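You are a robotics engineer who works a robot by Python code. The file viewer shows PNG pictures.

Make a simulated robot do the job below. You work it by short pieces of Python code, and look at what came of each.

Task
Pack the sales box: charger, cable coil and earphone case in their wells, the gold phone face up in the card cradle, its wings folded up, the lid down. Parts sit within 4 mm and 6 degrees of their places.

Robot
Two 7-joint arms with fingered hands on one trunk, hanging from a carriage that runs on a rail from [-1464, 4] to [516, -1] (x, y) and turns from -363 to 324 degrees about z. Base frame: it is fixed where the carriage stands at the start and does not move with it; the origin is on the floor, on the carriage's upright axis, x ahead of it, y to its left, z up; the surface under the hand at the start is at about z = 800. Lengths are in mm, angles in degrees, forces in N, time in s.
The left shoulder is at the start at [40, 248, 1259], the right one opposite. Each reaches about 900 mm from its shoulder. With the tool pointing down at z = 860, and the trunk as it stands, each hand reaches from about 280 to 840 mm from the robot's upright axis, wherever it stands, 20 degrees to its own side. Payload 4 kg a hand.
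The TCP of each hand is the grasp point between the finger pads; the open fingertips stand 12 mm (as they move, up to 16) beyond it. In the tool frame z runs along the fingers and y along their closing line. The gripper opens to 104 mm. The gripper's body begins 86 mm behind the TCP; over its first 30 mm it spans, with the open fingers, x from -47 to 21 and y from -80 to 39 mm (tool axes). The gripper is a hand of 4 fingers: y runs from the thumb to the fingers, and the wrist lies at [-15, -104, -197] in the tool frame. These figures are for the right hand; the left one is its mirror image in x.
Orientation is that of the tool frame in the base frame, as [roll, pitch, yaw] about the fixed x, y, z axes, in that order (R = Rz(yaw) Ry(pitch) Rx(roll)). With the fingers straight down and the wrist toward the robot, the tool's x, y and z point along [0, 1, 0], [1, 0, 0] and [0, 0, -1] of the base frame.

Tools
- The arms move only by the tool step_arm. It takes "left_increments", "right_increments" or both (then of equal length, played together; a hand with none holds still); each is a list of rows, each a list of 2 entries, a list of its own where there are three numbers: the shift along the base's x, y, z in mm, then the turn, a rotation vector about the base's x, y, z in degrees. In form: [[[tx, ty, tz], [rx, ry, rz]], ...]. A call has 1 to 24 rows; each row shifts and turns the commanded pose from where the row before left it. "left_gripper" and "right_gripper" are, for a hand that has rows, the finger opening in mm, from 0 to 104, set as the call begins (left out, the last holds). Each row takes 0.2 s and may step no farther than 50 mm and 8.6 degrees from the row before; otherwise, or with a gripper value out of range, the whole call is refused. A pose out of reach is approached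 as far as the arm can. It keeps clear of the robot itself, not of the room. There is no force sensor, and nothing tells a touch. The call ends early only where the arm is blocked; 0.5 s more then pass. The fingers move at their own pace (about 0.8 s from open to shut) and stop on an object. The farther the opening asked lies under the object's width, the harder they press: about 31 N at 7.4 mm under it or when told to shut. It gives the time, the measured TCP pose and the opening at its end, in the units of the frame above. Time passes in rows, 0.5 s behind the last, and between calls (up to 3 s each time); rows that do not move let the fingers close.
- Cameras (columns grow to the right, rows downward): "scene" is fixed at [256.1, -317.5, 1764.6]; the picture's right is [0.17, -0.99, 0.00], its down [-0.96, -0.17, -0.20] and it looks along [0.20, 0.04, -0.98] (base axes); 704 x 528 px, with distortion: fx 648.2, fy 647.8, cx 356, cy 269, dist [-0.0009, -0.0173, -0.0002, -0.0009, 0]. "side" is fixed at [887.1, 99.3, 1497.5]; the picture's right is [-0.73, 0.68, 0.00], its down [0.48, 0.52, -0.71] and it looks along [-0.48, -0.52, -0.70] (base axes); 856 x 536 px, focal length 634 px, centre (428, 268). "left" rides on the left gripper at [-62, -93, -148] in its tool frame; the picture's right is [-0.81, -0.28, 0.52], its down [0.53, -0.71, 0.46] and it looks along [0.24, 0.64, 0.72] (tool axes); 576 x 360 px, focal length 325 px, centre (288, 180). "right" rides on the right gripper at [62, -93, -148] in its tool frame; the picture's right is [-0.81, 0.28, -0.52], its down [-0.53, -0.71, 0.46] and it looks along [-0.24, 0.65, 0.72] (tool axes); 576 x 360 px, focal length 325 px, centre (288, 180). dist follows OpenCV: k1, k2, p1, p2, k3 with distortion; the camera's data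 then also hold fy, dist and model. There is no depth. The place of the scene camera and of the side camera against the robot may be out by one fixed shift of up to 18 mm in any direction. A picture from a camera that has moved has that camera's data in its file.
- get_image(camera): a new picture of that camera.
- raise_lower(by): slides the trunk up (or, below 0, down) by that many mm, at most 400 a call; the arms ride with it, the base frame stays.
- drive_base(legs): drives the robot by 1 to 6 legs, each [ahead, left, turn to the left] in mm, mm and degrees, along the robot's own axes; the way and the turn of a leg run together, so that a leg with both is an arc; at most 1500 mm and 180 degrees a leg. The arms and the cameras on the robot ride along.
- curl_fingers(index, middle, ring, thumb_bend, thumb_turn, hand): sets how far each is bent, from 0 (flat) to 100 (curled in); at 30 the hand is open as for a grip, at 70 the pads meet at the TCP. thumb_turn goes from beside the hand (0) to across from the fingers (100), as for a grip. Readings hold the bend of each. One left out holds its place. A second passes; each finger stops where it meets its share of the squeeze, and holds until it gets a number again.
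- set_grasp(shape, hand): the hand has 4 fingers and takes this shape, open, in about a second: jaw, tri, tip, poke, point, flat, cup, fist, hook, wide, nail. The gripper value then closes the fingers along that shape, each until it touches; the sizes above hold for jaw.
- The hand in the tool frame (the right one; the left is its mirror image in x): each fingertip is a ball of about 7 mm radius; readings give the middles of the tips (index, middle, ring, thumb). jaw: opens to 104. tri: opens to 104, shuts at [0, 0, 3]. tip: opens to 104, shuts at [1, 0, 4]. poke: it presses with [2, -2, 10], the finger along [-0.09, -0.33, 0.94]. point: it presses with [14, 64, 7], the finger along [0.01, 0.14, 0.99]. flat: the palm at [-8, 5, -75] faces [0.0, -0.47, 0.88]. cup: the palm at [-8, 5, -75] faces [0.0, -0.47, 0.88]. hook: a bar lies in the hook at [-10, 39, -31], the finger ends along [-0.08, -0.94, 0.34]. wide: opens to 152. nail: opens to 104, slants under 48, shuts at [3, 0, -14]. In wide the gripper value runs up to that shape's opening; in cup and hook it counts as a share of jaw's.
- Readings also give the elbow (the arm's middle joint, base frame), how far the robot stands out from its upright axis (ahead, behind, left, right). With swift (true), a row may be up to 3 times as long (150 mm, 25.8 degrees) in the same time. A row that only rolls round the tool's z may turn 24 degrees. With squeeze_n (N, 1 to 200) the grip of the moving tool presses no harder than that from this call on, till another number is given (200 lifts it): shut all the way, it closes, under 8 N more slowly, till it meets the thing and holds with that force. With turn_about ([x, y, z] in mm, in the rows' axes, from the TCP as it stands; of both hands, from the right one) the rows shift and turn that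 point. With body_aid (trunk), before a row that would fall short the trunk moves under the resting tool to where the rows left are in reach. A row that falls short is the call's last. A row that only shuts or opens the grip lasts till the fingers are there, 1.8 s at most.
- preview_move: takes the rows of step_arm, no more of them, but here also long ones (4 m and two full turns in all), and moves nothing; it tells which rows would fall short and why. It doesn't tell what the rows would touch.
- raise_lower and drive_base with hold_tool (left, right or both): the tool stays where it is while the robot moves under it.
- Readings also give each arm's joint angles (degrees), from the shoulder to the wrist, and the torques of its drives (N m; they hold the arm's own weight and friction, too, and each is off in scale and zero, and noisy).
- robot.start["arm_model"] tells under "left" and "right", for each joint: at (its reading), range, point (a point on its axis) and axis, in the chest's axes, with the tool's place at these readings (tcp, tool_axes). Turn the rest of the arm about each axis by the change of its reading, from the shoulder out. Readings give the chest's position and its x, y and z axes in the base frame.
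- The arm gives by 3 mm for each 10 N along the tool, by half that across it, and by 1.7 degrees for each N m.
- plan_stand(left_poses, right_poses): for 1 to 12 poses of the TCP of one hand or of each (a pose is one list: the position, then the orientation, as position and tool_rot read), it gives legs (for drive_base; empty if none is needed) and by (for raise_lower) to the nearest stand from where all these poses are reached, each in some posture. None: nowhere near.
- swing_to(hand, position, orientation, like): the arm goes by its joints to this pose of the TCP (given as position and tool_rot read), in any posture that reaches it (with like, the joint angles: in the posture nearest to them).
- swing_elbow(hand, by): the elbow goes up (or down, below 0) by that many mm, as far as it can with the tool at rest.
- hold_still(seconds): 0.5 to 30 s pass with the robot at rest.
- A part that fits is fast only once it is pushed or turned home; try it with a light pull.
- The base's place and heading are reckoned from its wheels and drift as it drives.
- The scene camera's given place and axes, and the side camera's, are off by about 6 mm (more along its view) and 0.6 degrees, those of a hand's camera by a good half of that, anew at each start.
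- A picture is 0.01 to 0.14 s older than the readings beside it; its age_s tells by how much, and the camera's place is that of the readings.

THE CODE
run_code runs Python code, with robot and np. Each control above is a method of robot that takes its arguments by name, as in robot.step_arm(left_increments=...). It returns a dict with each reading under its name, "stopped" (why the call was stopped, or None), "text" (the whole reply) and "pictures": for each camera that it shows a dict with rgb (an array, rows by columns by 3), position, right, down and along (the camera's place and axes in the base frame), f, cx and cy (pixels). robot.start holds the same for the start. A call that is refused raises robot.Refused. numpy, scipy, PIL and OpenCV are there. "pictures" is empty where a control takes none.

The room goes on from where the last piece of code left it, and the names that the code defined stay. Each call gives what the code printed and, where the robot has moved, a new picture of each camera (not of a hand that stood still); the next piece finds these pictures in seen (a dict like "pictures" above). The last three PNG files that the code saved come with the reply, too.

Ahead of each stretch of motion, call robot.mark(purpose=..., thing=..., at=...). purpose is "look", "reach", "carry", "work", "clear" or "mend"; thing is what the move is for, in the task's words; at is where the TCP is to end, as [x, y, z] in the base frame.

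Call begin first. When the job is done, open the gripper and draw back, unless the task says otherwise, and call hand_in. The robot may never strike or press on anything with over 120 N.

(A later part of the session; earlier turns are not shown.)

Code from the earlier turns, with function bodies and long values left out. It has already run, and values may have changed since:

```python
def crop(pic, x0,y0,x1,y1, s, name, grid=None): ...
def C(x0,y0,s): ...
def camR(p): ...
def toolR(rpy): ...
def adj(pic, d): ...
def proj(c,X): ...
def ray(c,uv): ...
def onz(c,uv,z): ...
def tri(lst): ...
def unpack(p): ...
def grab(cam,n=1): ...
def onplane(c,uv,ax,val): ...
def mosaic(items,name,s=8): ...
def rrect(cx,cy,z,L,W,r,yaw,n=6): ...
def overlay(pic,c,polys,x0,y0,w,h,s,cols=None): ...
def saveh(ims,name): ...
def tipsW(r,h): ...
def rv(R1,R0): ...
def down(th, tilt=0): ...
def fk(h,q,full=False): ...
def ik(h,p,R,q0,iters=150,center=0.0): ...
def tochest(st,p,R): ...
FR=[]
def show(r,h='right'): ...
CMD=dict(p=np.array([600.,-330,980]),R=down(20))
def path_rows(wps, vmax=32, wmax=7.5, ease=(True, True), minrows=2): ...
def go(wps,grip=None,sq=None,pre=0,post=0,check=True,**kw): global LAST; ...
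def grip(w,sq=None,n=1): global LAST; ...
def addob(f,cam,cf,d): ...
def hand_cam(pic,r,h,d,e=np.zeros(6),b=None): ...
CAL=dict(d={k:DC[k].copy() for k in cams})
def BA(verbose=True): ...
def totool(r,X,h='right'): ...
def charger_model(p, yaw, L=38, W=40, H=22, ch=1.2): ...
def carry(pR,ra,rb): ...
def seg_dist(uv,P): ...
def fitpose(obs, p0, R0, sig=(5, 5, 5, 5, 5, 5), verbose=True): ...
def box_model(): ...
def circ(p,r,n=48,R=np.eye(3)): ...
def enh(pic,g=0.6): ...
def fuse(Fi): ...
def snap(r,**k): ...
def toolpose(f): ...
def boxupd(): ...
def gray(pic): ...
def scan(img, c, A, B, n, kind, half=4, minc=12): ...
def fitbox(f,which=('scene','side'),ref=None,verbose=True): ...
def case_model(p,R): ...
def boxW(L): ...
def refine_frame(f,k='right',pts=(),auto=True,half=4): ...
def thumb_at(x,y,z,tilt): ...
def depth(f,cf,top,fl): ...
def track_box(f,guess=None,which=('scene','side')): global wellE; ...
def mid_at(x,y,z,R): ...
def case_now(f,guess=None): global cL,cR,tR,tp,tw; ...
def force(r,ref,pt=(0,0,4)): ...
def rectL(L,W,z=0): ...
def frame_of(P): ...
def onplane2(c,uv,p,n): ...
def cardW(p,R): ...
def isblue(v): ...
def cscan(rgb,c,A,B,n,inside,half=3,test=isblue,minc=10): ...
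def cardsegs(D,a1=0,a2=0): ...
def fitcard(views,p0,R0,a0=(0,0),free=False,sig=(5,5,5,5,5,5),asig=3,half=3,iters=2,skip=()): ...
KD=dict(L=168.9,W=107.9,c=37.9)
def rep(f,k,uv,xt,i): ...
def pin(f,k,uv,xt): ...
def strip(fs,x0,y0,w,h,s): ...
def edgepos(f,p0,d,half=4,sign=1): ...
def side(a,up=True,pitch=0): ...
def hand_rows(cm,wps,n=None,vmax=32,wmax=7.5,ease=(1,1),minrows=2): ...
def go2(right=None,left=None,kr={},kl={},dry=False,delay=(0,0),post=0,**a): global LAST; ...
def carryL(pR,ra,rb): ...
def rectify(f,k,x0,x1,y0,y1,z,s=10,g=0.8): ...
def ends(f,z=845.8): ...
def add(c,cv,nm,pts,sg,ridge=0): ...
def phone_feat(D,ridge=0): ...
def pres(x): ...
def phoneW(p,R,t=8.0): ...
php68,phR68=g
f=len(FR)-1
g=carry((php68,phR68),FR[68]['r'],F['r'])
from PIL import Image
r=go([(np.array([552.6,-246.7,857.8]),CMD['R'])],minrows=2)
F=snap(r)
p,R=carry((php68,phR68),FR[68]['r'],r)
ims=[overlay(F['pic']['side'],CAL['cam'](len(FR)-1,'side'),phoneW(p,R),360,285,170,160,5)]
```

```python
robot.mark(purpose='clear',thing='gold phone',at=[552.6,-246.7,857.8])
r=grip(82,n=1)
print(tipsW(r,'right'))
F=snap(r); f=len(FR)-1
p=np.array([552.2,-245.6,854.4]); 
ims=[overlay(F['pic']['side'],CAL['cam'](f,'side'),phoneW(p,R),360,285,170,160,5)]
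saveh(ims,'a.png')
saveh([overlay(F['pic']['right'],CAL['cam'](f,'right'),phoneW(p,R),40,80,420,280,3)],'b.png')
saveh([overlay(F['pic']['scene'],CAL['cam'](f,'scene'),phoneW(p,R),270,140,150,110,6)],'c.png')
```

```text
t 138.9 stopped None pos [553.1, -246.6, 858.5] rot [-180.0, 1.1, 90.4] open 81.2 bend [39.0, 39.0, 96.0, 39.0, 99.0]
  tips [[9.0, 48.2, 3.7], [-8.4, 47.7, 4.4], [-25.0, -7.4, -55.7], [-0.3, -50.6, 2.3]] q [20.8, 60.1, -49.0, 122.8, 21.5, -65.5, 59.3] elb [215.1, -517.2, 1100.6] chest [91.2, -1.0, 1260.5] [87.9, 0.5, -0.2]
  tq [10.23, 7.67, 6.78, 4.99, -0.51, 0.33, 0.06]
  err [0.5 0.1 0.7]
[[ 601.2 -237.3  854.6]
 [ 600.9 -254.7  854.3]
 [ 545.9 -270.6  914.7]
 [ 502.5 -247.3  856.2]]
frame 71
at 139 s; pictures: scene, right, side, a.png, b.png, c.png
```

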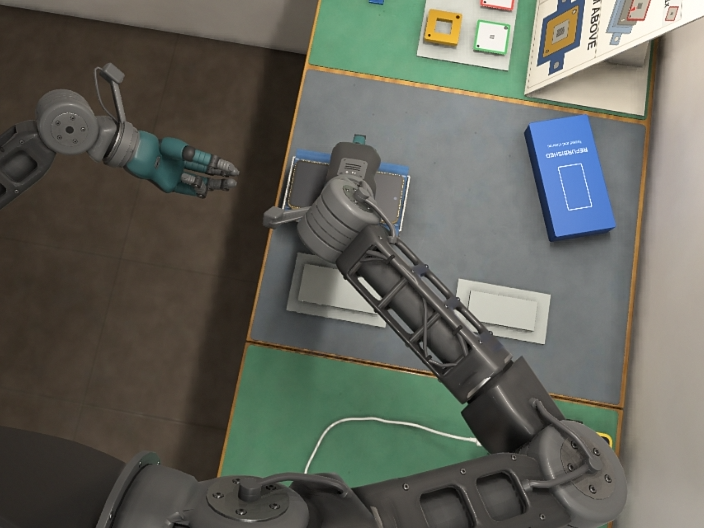

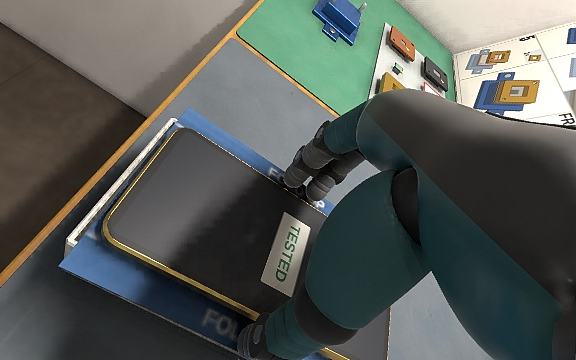

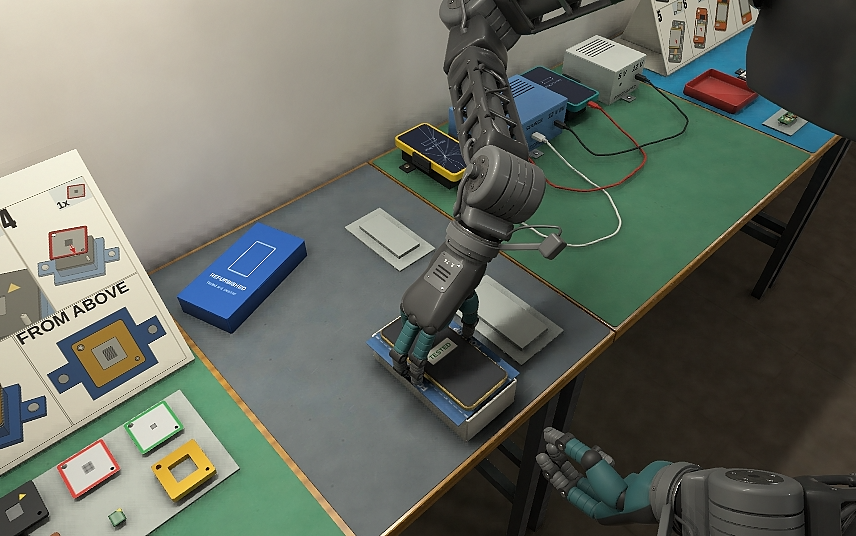

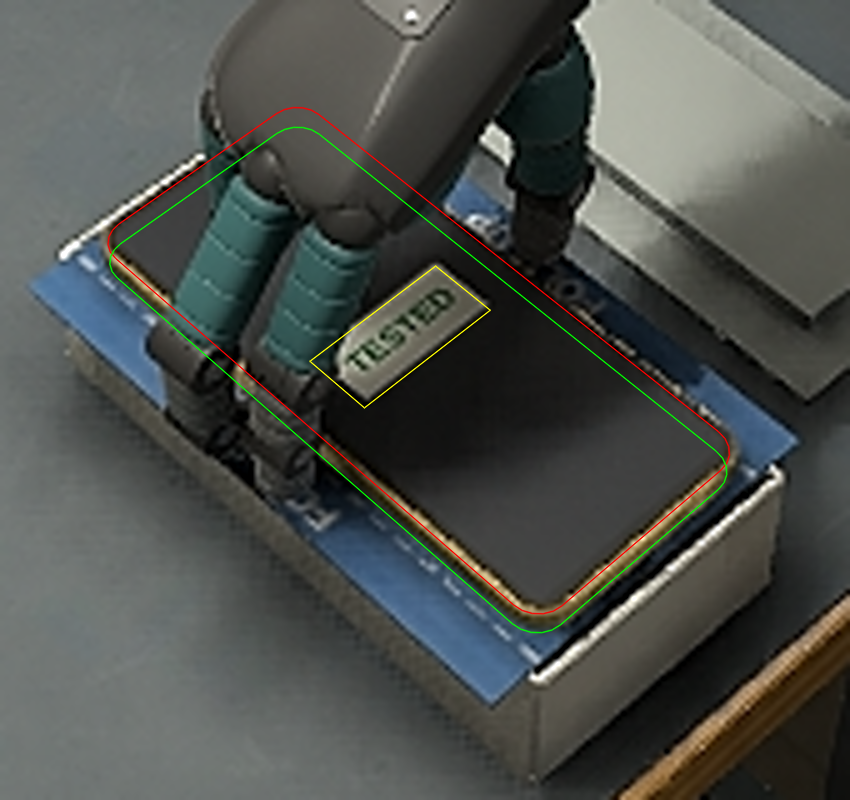

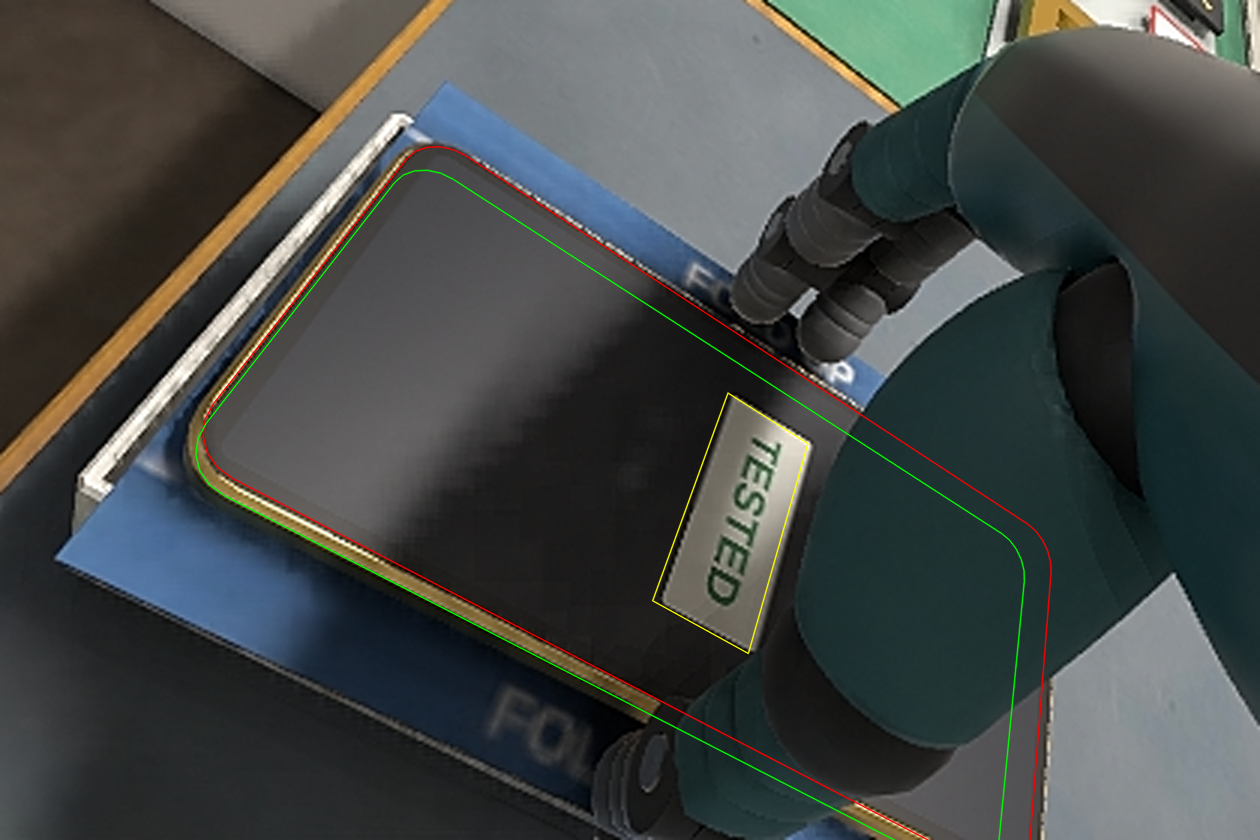

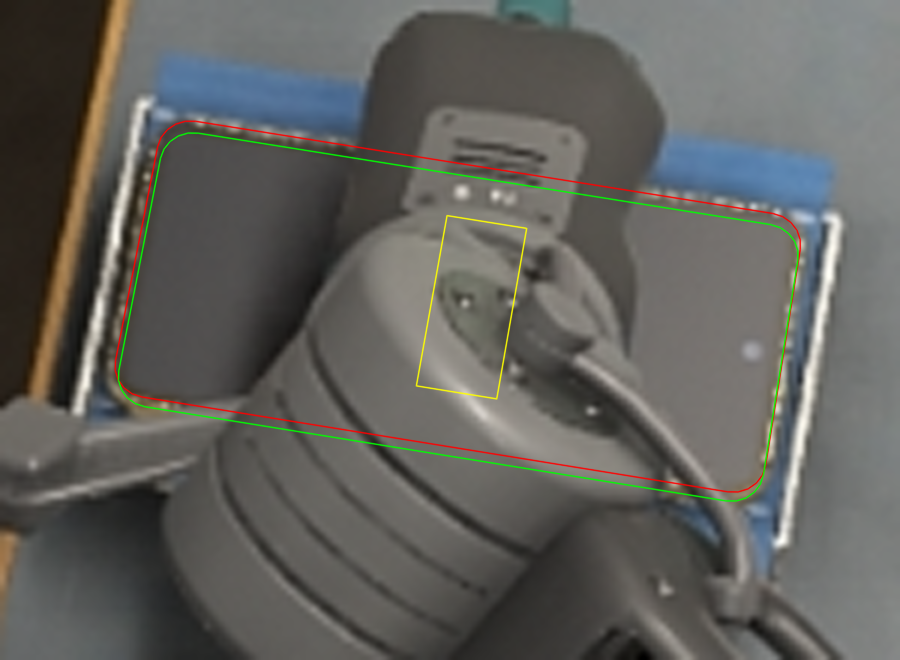

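```python
from scipy.spatial.transform import Rotation as Rot
print(Rot.from_matrix(R).as_euler('xyz',degrees=True))
f=71
ims=[]
for k in ('scene','side','right'):
    ims.append(rectify(f,k,490,613,-342,-150,854.4,5))
for i,im in enumerate(ims): Image.fromarray(im).save(f'r{i}.png')
```

```text
[  0.    0.  -89.4]
at 139 s; pictures: r0.png, r1.png, r2.png
```

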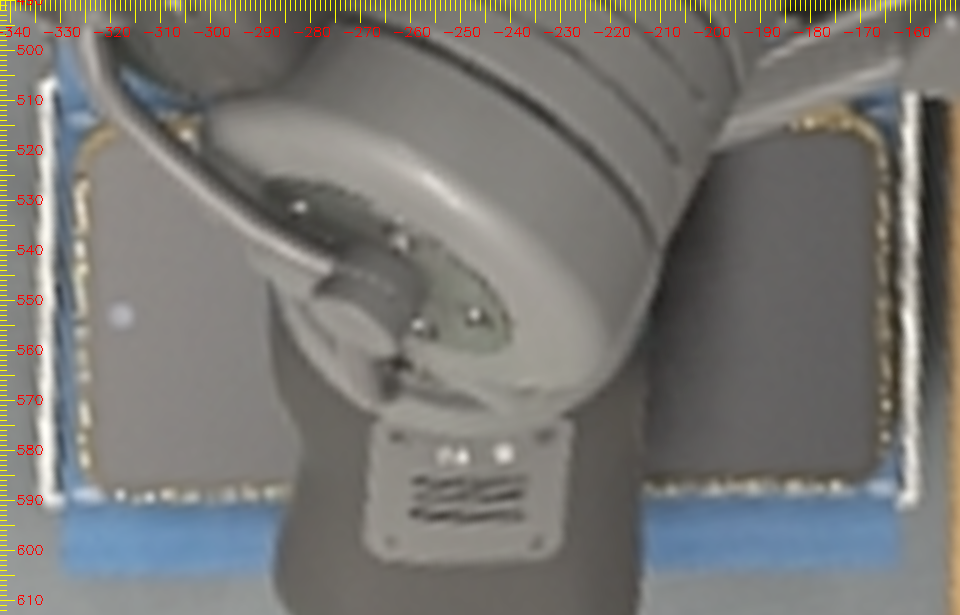

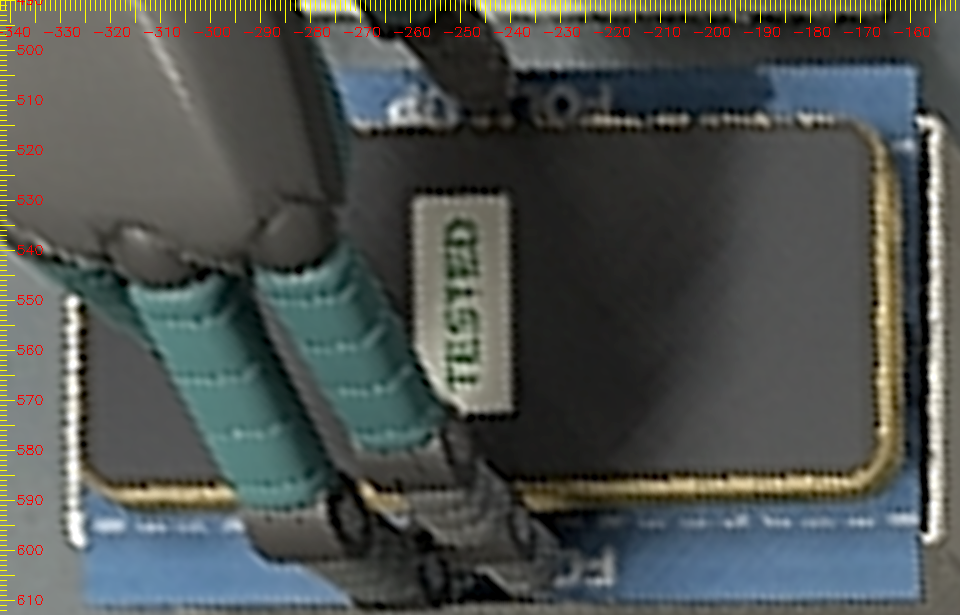

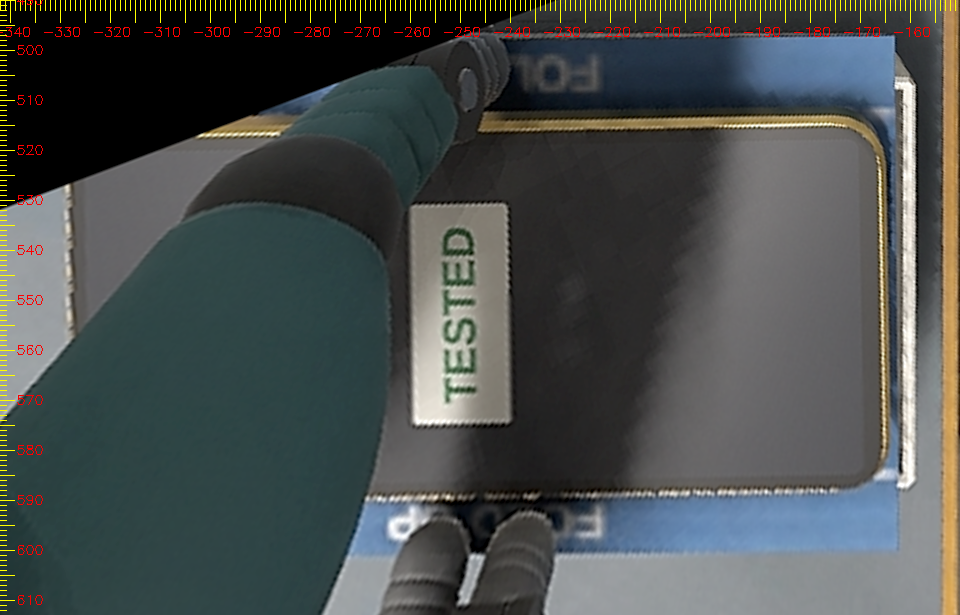

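```python
robot.mark(purpose='reach',thing='gold phone',at=[551.4,-245.7,868.5])
Rp=down(0)
r=go([(np.array([552.2,-246.2,873.0]),Rp)],minrows=2)
r=go([(np.array([551.4,-245.7,869.0]),Rp)],grip=36,sq=200,minrows=3)
print(tipsW(r,'right'))
F=snap(r); REF=np.array(r['right_joint torques'])
saveh([overlay(F['pic']['side'],CAL['cam'](len(FR)-1,'side'),phoneW(np.array([551.6,-245.6,855.8]),R),360,285,170,160,5)],'a.png')
```

```text
rows 3 cmd [ 552.2 -246.2  873. ] err [0.1 0.9 1.5] [0.1, 0.2, 0.1]
t 139.9 stopped None pos [552.3, -245.3, 874.5] rot [-179.8, -0.1, 90.1] open 81.2 bend [39.0, 39.0, 95.0, 39.0, 99.0]
  tips [[9.0, 48.2, 3.7], [-8.4, 47.7, 4.4], [-25.0, -7.4, -55.7], [-0.3, -50.6, 2.3]] q [21.4, 61.4, -47.6, 124.3, 24.2, -66.1, 59.2] elb [214.8, -521.4, 1103.1] chest [91.1, -1.0, 1260.5] [87.9, 0.6, -0.2]
  tq [9.81, 8.04, 7.11, 4.46, -0.5, 0.44, 0.01]
rows 3 cmd [ 551.4 -245.7  869. ] err [ 1.7 -1.5  0.6] [-0.0, 0.2, 0.1]
t 141.0 stopped None pos [553.1, -247.2, 869.6] rot [-179.8, 0.0, 90.1] open 40.0 bend [56.0, 55.0, 95.0, 54.0, 100.0]
  tips [[9.2, 24.9, 3.6], [-9.3, 26.3, 4.0], [-25.0, -7.4, -55.7], [0.6, -29.5, 3.5]] q [21.0, 61.2, -47.8, 123.9, 23.7, -65.6, 59.3] elb [214.2, -519.1, 1101.7] chest [91.2, -0.9, 1260.5] [87.9, 0.5, -0.2]
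  tq [9.88, 7.76, 6.97, 4.79, -0.56, 0.35, 0.06]
[[ 578.  -238.   865.9]
 [ 579.4 -256.5  865.5]
 [ 545.9 -272.2  925.3]
 [ 523.6 -246.7  866.2]]
frame 72
at 141 s; pictures: scene, right, side, a.png
```

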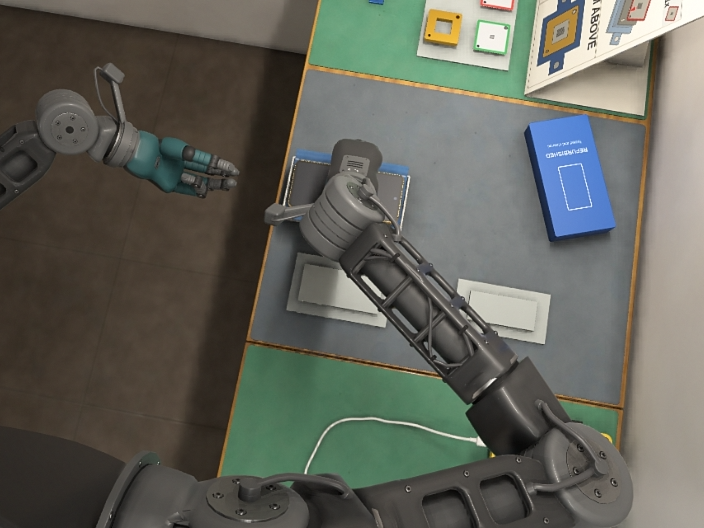

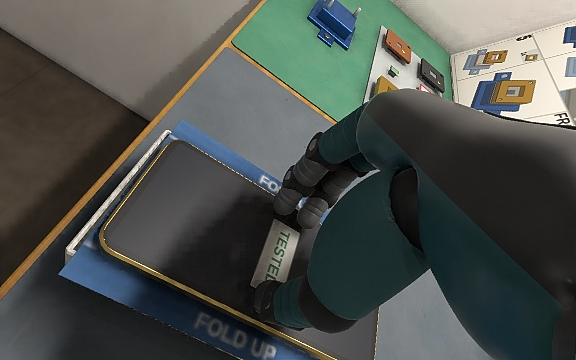

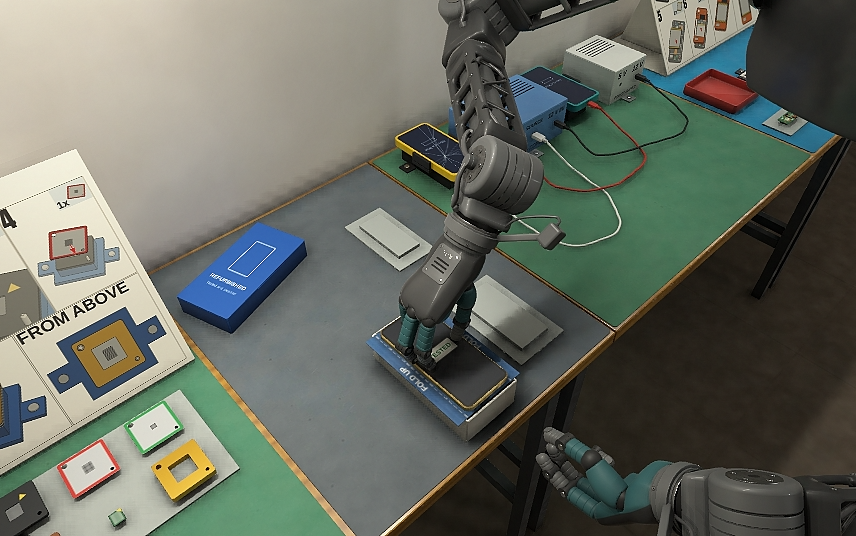

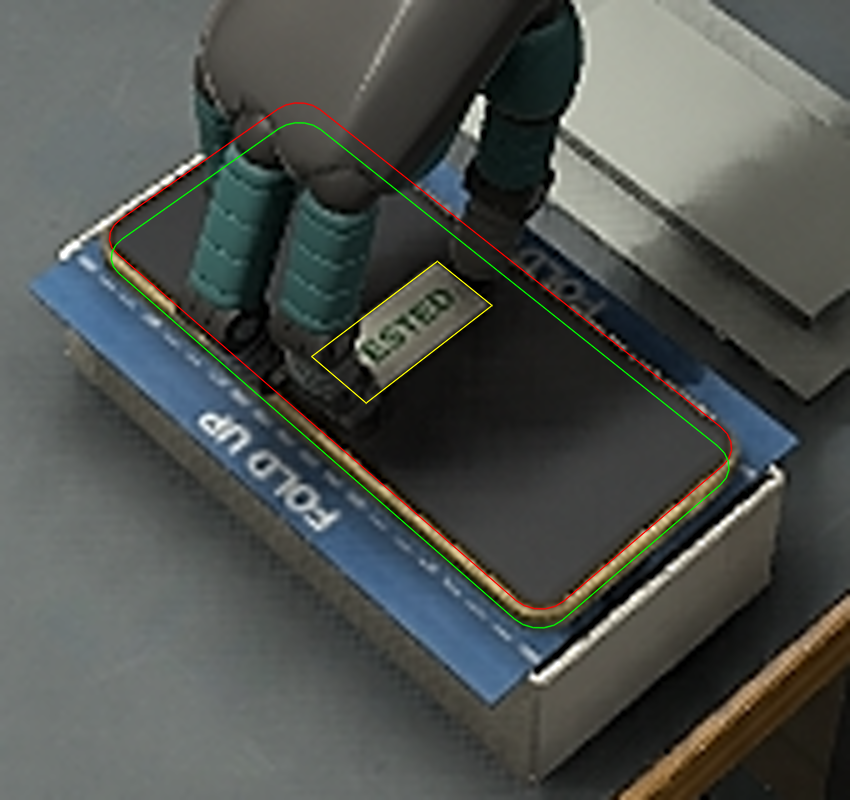

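```python
robot.mark(purpose='work',thing='gold phone in the card cradle',at=[551.0,-245.5,847.0])
r=go([(np.array([551.0,-245.3,859.5]),Rp)],minrows=4)
print(tipsW(r,'right')); print(force(r,REF))
F=snap(r); f=len(FR)-1
zt=tipsW(r,'right')[[0,1,3],2].mean()-7
saveh([overlay(F['pic']['side'],CAL['cam'](f,'side'),phoneW(np.array([551.6,-245.6,zt]),R)[:1],360,285,170,160,5)],'a.png')
saveh([overlay(F['pic']['right'],CAL['cam'](f,'right'),phoneW(np.array([551.6,-245.6,zt]),R)[:1],20,80,420,280,3)],'b.png')
saveh([overlay(F['pic']['left'],CAL['cam'](f,'left'),[],280,190,200,170,5)],'c.png')
```

```text
rows 4 cmd [ 551.  -245.3  859.5] err [3.1 0.1 7. ] [0.3, -0.4, 0.1]
t 142.3 stopped None pos [554.1, -245.2, 866.5] rot [179.6, -0.3, 90.1] open 37.5 bend [57.0, 57.0, 95.0, 54.0, 100.0]
  tips [[8.1, 23.6, 4.1], [-8.6, 24.0, 3.4], [-24.9, -6.9, -54.9], [-0.1, -26.9, 3.0]] q [20.4, 60.8, -47.9, 123.5, 22.4, -64.8, 59.8] elb [209.4, -524.4, 1099.1] chest [90.2, 0.7, 1259.9] [87.9, 0.5, -0.2]
  tq [4.44, 8.39, 2.76, 1.97, 0.31, -0.37, -0.07]
[[ 577.7 -237.   862.6]
 [ 578.1 -253.7  863.2]
 [ 546.9 -270.4  921.2]
 [ 527.2 -245.3  863.3]]
(array([ 0.1,  0. , 11.5]), array([0.5, 0.3, 0.7]))
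frame 73
at 142 s; pictures: scene, right, side, a.png, b.png, c.png
```

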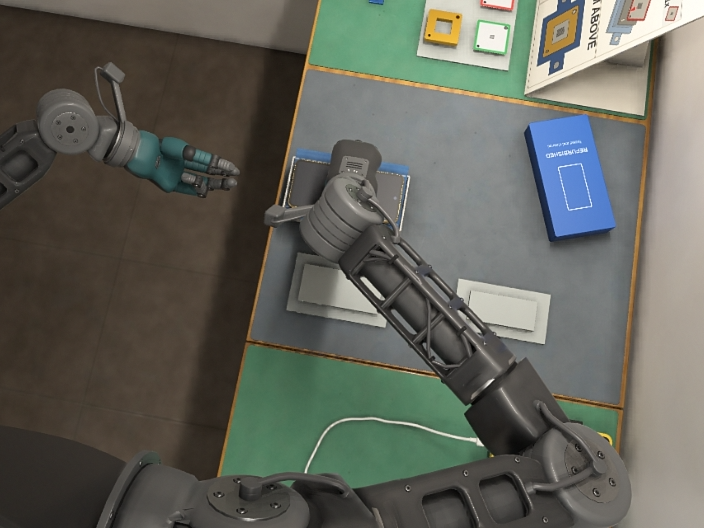

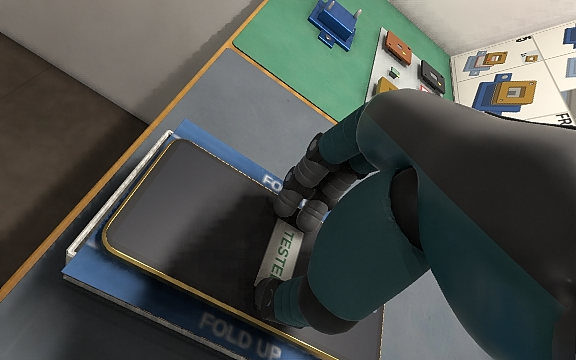

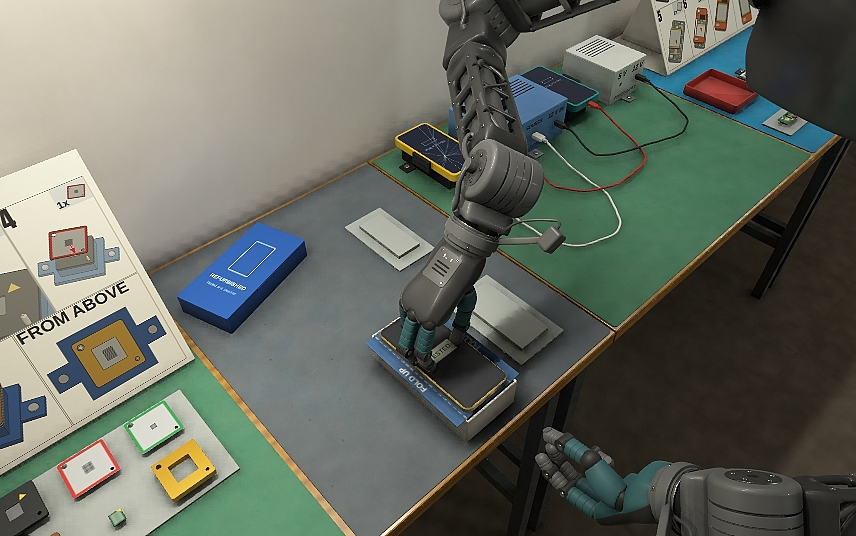

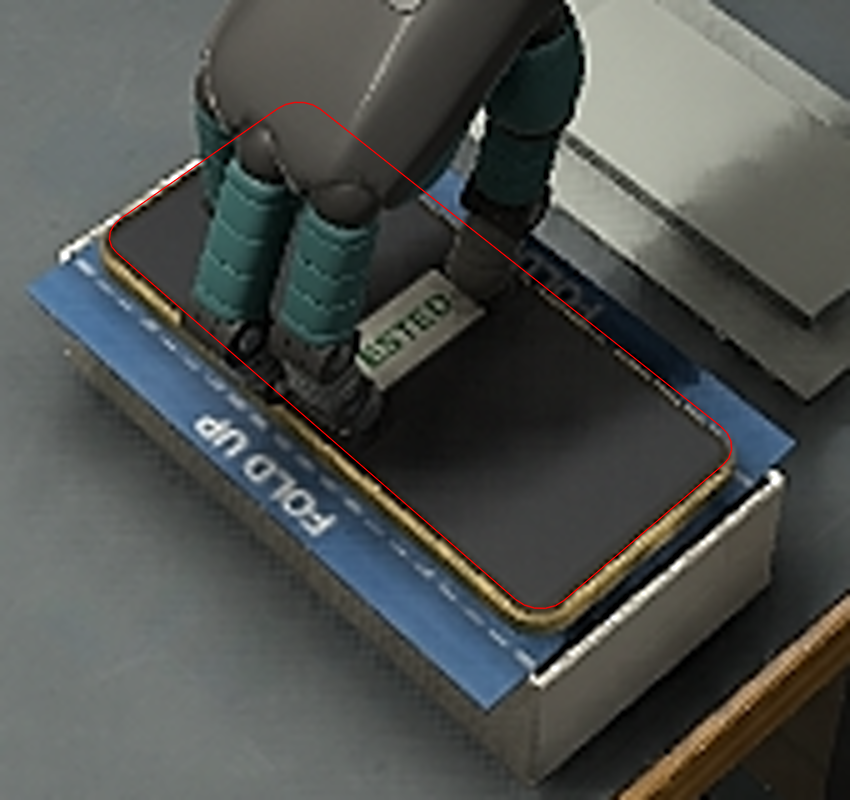

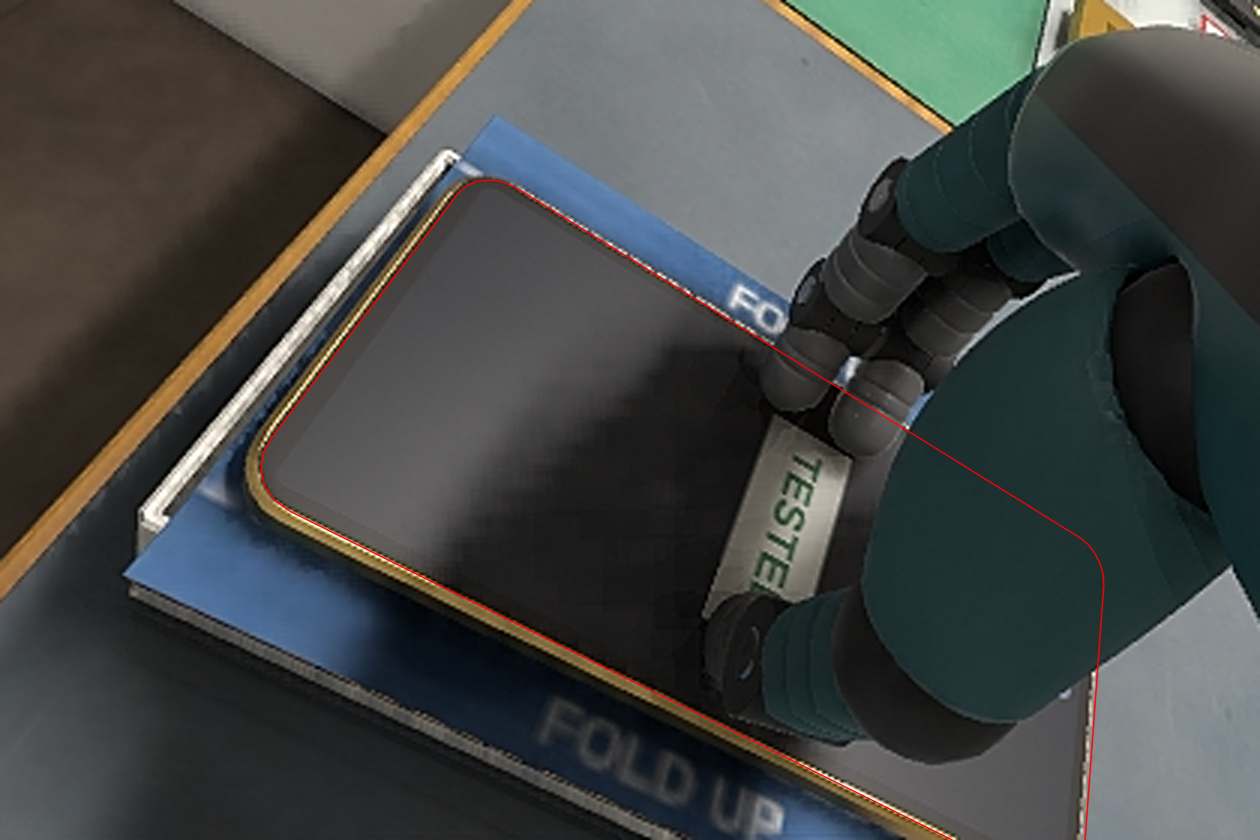

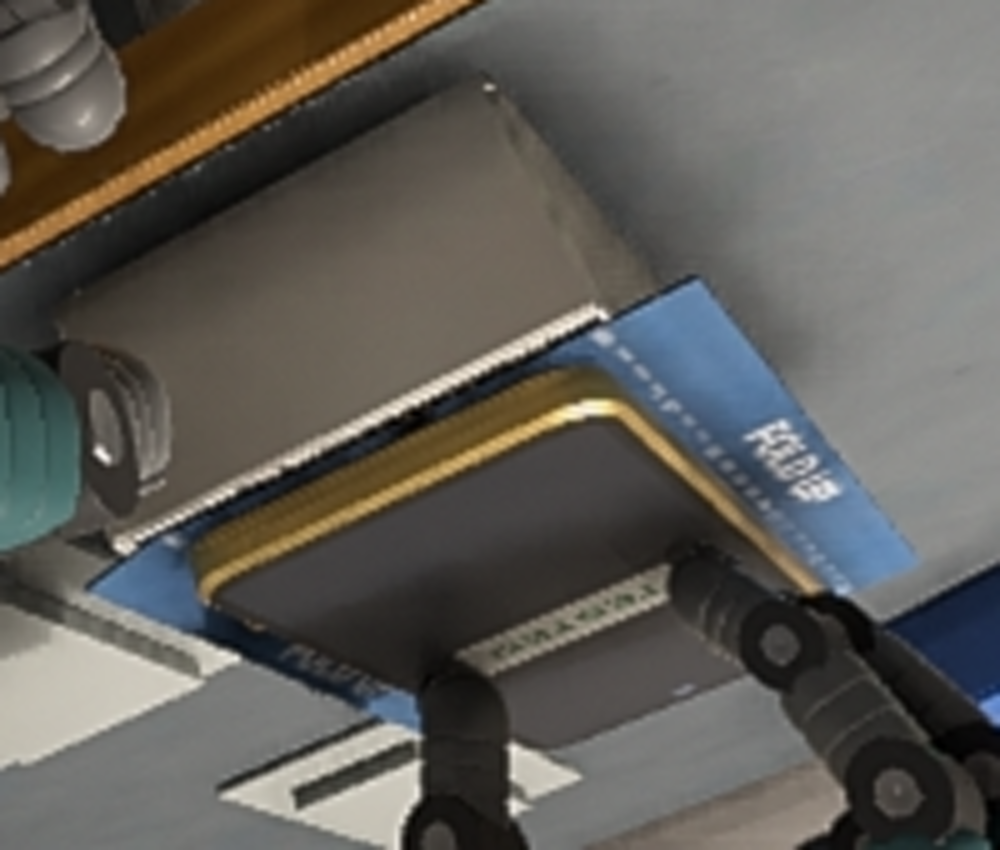

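```python
print(KD)
for f in (72,73):
    ims=[]
    for k in ('side','right','left'):
        ims+=[rectify(f,k,490,613,-180,-149,845.8,9)]
    ims+=[rectify(f,'side',490,613,-342,-311,845.8,9)]
    saveh(ims,f'e{f}.png')
```

```text
{'L': 168.9, 'W': 107.9, 'c': 37.9}
at 142 s; pictures: e72.png, e73.png
```

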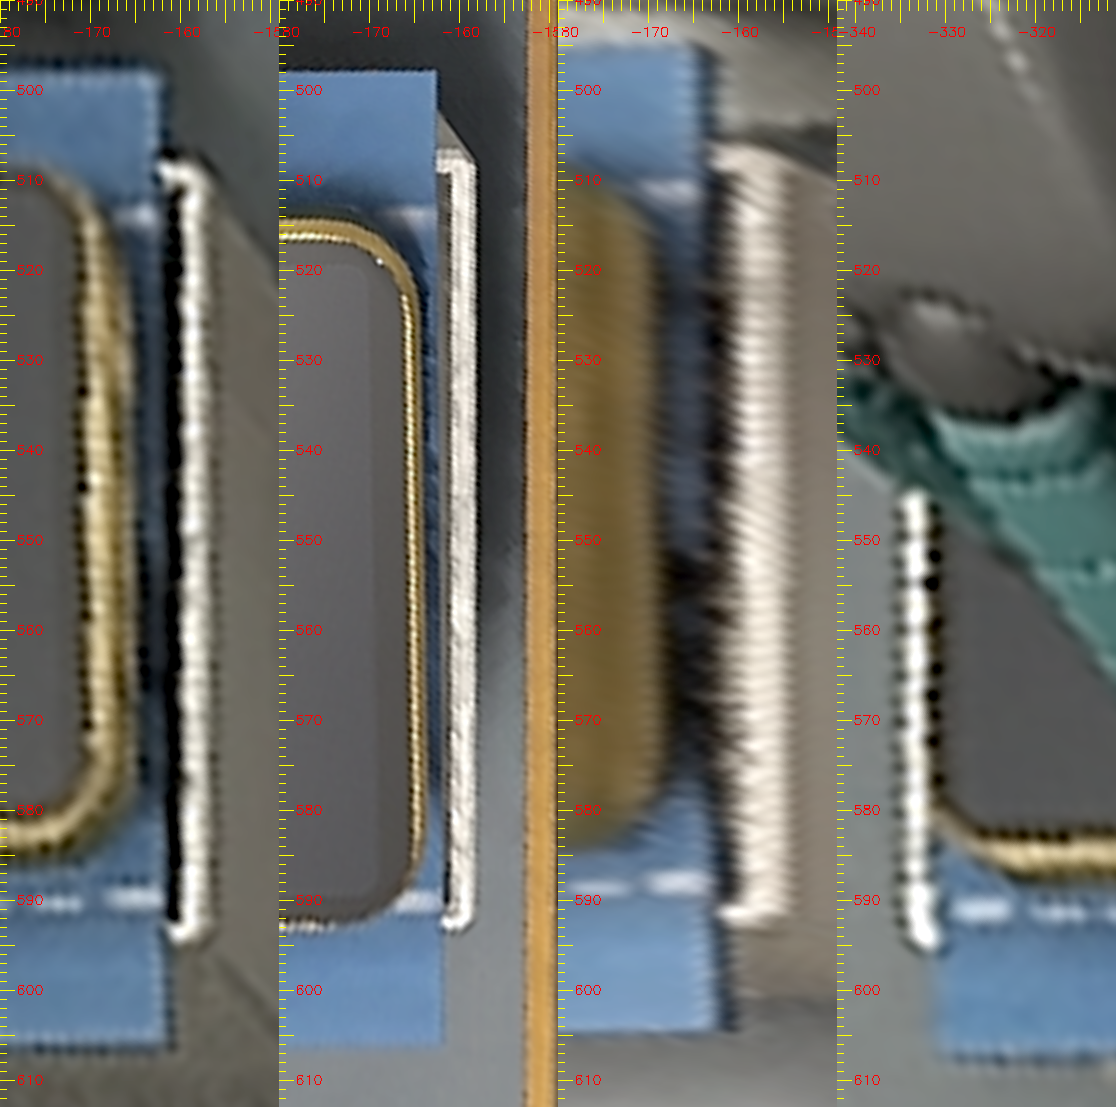

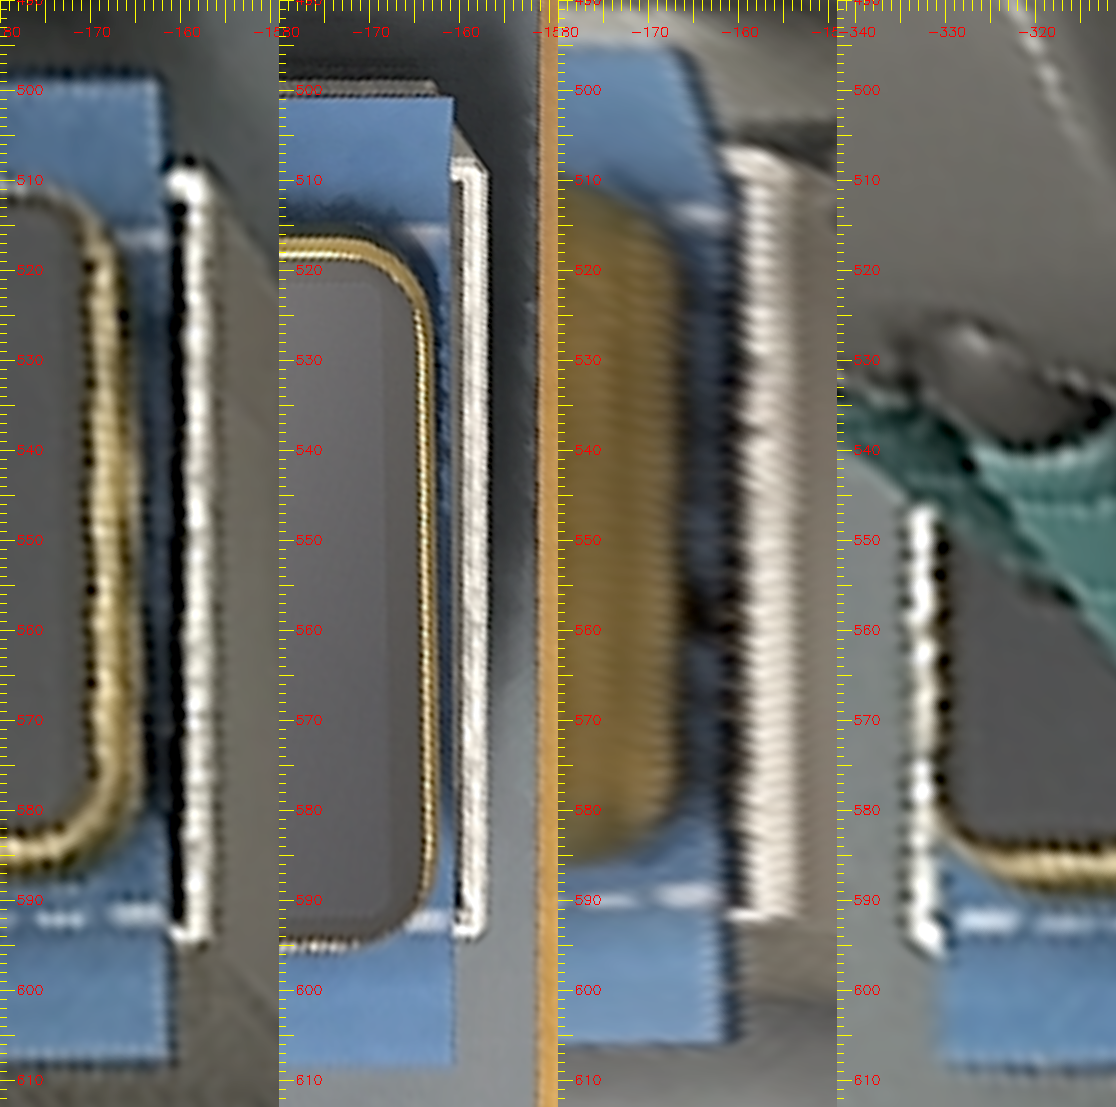

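```python
robot.mark(purpose='work',thing='gold phone in the card cradle',at=[551.3,-245.4,866.5])
r=go([(np.array([549.2,-245.5,862.5]),Rp)],minrows=3)
print(tipsW(r,'right')); print(force(r,REF))
F=snap(r); f=len(FR)-1
def e4(f,z=845.8):
    ims=[]
    for k in ('side','right','left'):
        ims+=[rectify(f,k,490,613,-180,-149,z,9)]
    ims+=[rectify(f,'side',490,613,-342,-311,z,9)]
    saveh(ims,'e.png')
e4(f)
saveh([overlay(F['pic']['left'],CAL['cam'](f,'left'),[],280,190,200,170,5)],'c.png')
```

```text
rows 3 cmd [ 549.2 -245.5  862.5] err [ 3.2 -0.5  3.2] [0.2, -0.5, 0.1]
t 143.4 stopped None pos [552.4, -246.0, 865.7] rot [179.5, -0.2, 90.1] open 36.9 bend [55.0, 56.0, 95.0, 56.0, 100.0]
  tips [[9.1, 26.0, 4.4], [-8.6, 25.7, 3.2], [-24.9, -6.9, -54.9], [-0.2, -26.8, 3.0]] q [20.2, 61.1, -47.8, 124.0, 22.2, -64.9, 60.1] elb [209.9, -522.8, 1101.8] chest [90.1, 0.8, 1259.8] [87.9, 0.5, -0.2]
  tq [6.63, 8.02, 3.85, 3.15, 0.33, -0.27, -0.08]
[[ 578.4 -236.8  861.6]
 [ 578.1 -254.5  862.7]
 [ 545.1 -271.1  920.5]
 [ 525.6 -246.2  862.5]]
(array([2.1, 0.1, 6.9]), array([0.5, 0.3, 0.7]))
frame 74
at 143 s; pictures: scene, side, e.png, c.png
```

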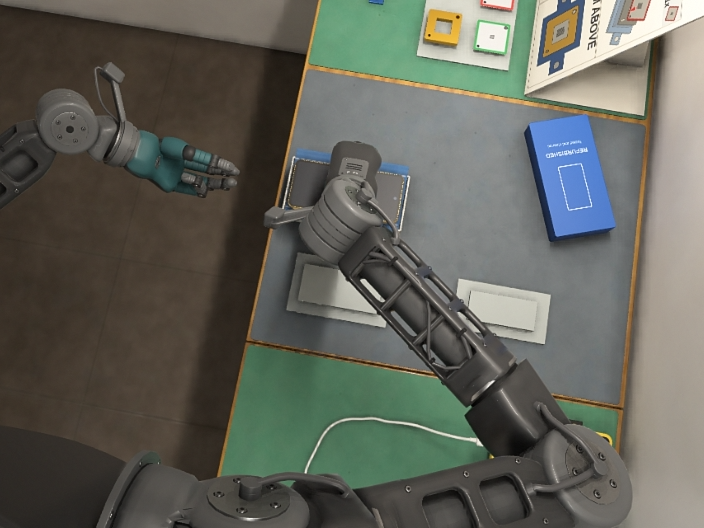

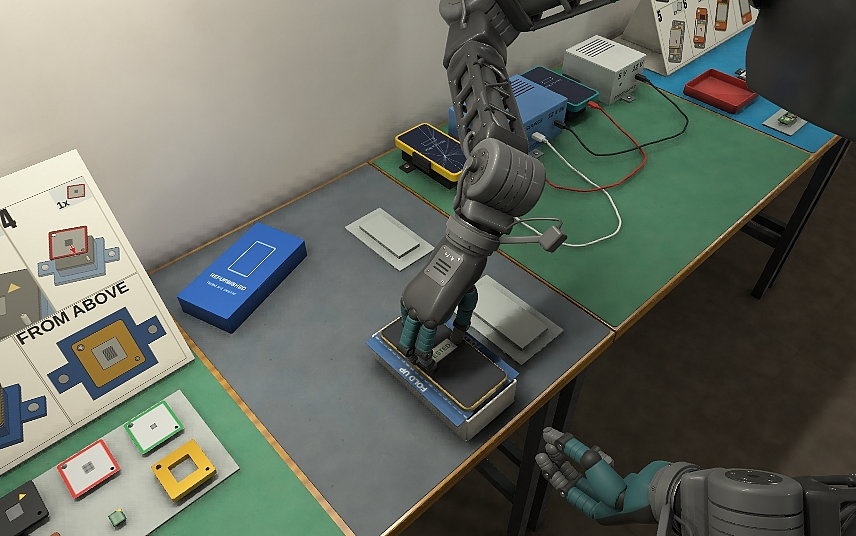

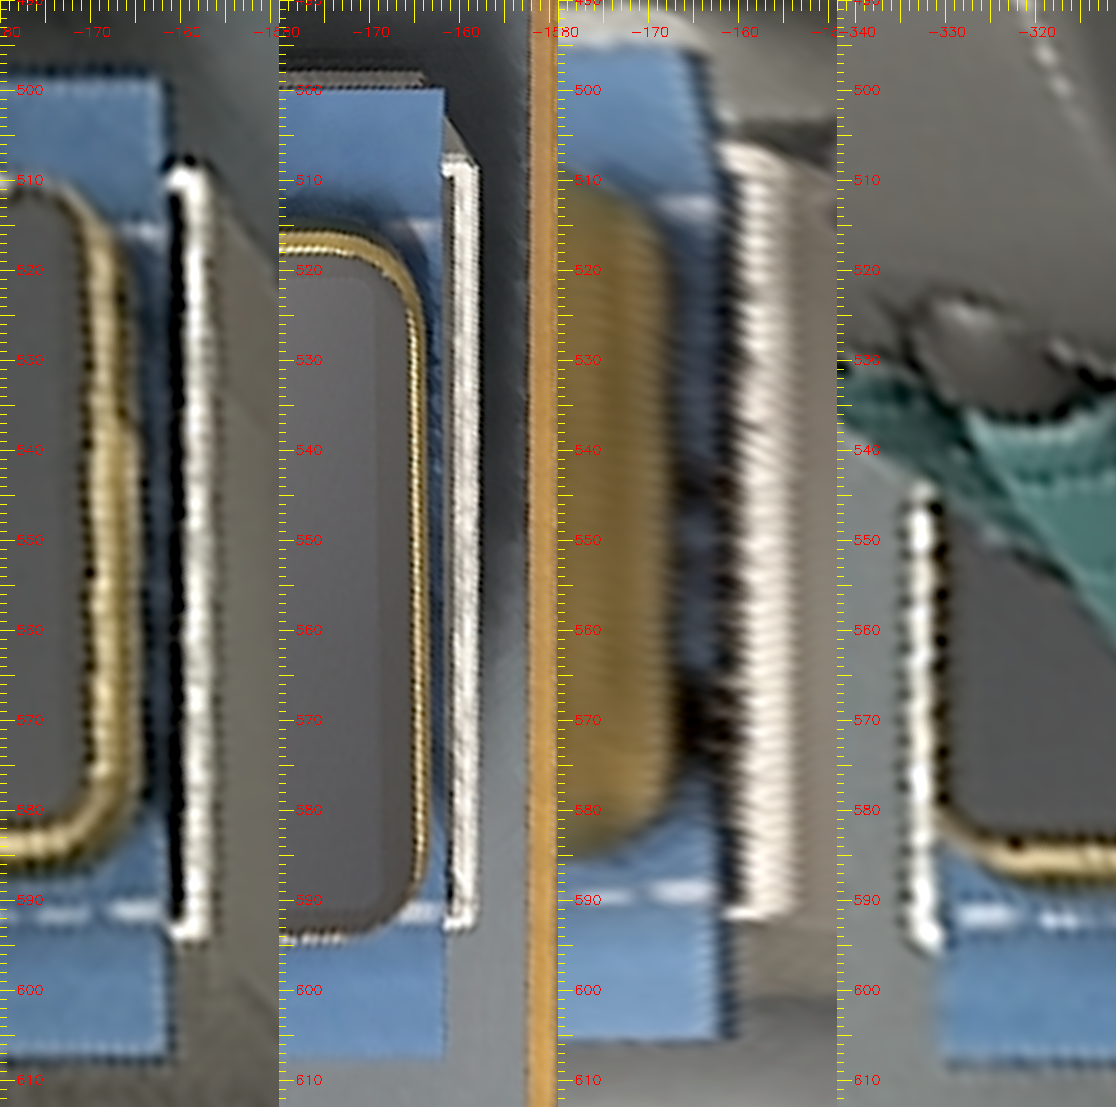

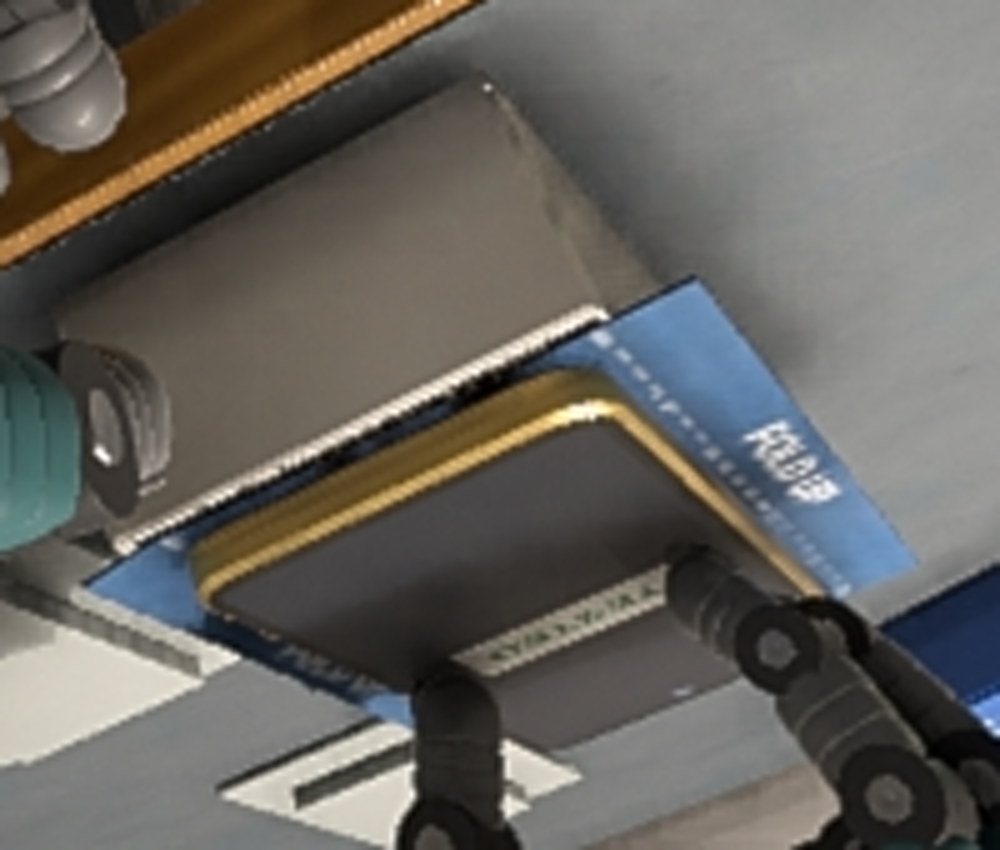

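```python
r=go([(np.array([546.2,-245.5,862.8]),Rp)],minrows=3)
print(tipsW(r,'right')); print(force(r,REF))
F=snap(r); f=len(FR)-1
e4(f)
saveh([overlay(F['pic']['left'],CAL['cam'](f,'left'),[],280,190,200,170,5)],'c.png')
```

```text
rows 3 cmd [ 546.2 -245.5  862.8] err [2.8 0.2 4.1] [0.1, -0.4, 0.1]
t 144.6 stopped None pos [549.0, -245.3, 866.9] rot [179.6, -0.1, 90.1] open 37.5 bend [57.0, 56.0, 95.0, 56.0, 100.0]
  tips [[9.2, 25.0, 4.1], [-9.0, 25.4, 4.3], [-24.9, -6.9, -54.9], [-0.2, -26.8, 3.0]] q [19.7, 61.6, -47.8, 124.6, 22.0, -65.0, 60.5] elb [211.9, -524.2, 1102.3] chest [90.1, 0.9, 1259.8] [87.9, 0.5, -0.2]
  tq [7.51, 7.46, 3.99, 3.26, 0.16, -0.16, -0.03]
[[ 574.  -236.   863. ]
 [ 574.4 -254.2  862.8]
 [ 541.8 -270.3  921.7]
 [ 522.2 -245.5  863.7]]
(array([ 1.2, -0.1,  6.6]), array([0.5, 0.3, 0.7]))
frame 75
at 145 s; pictures: scene, right, side, e.png, c.png
```

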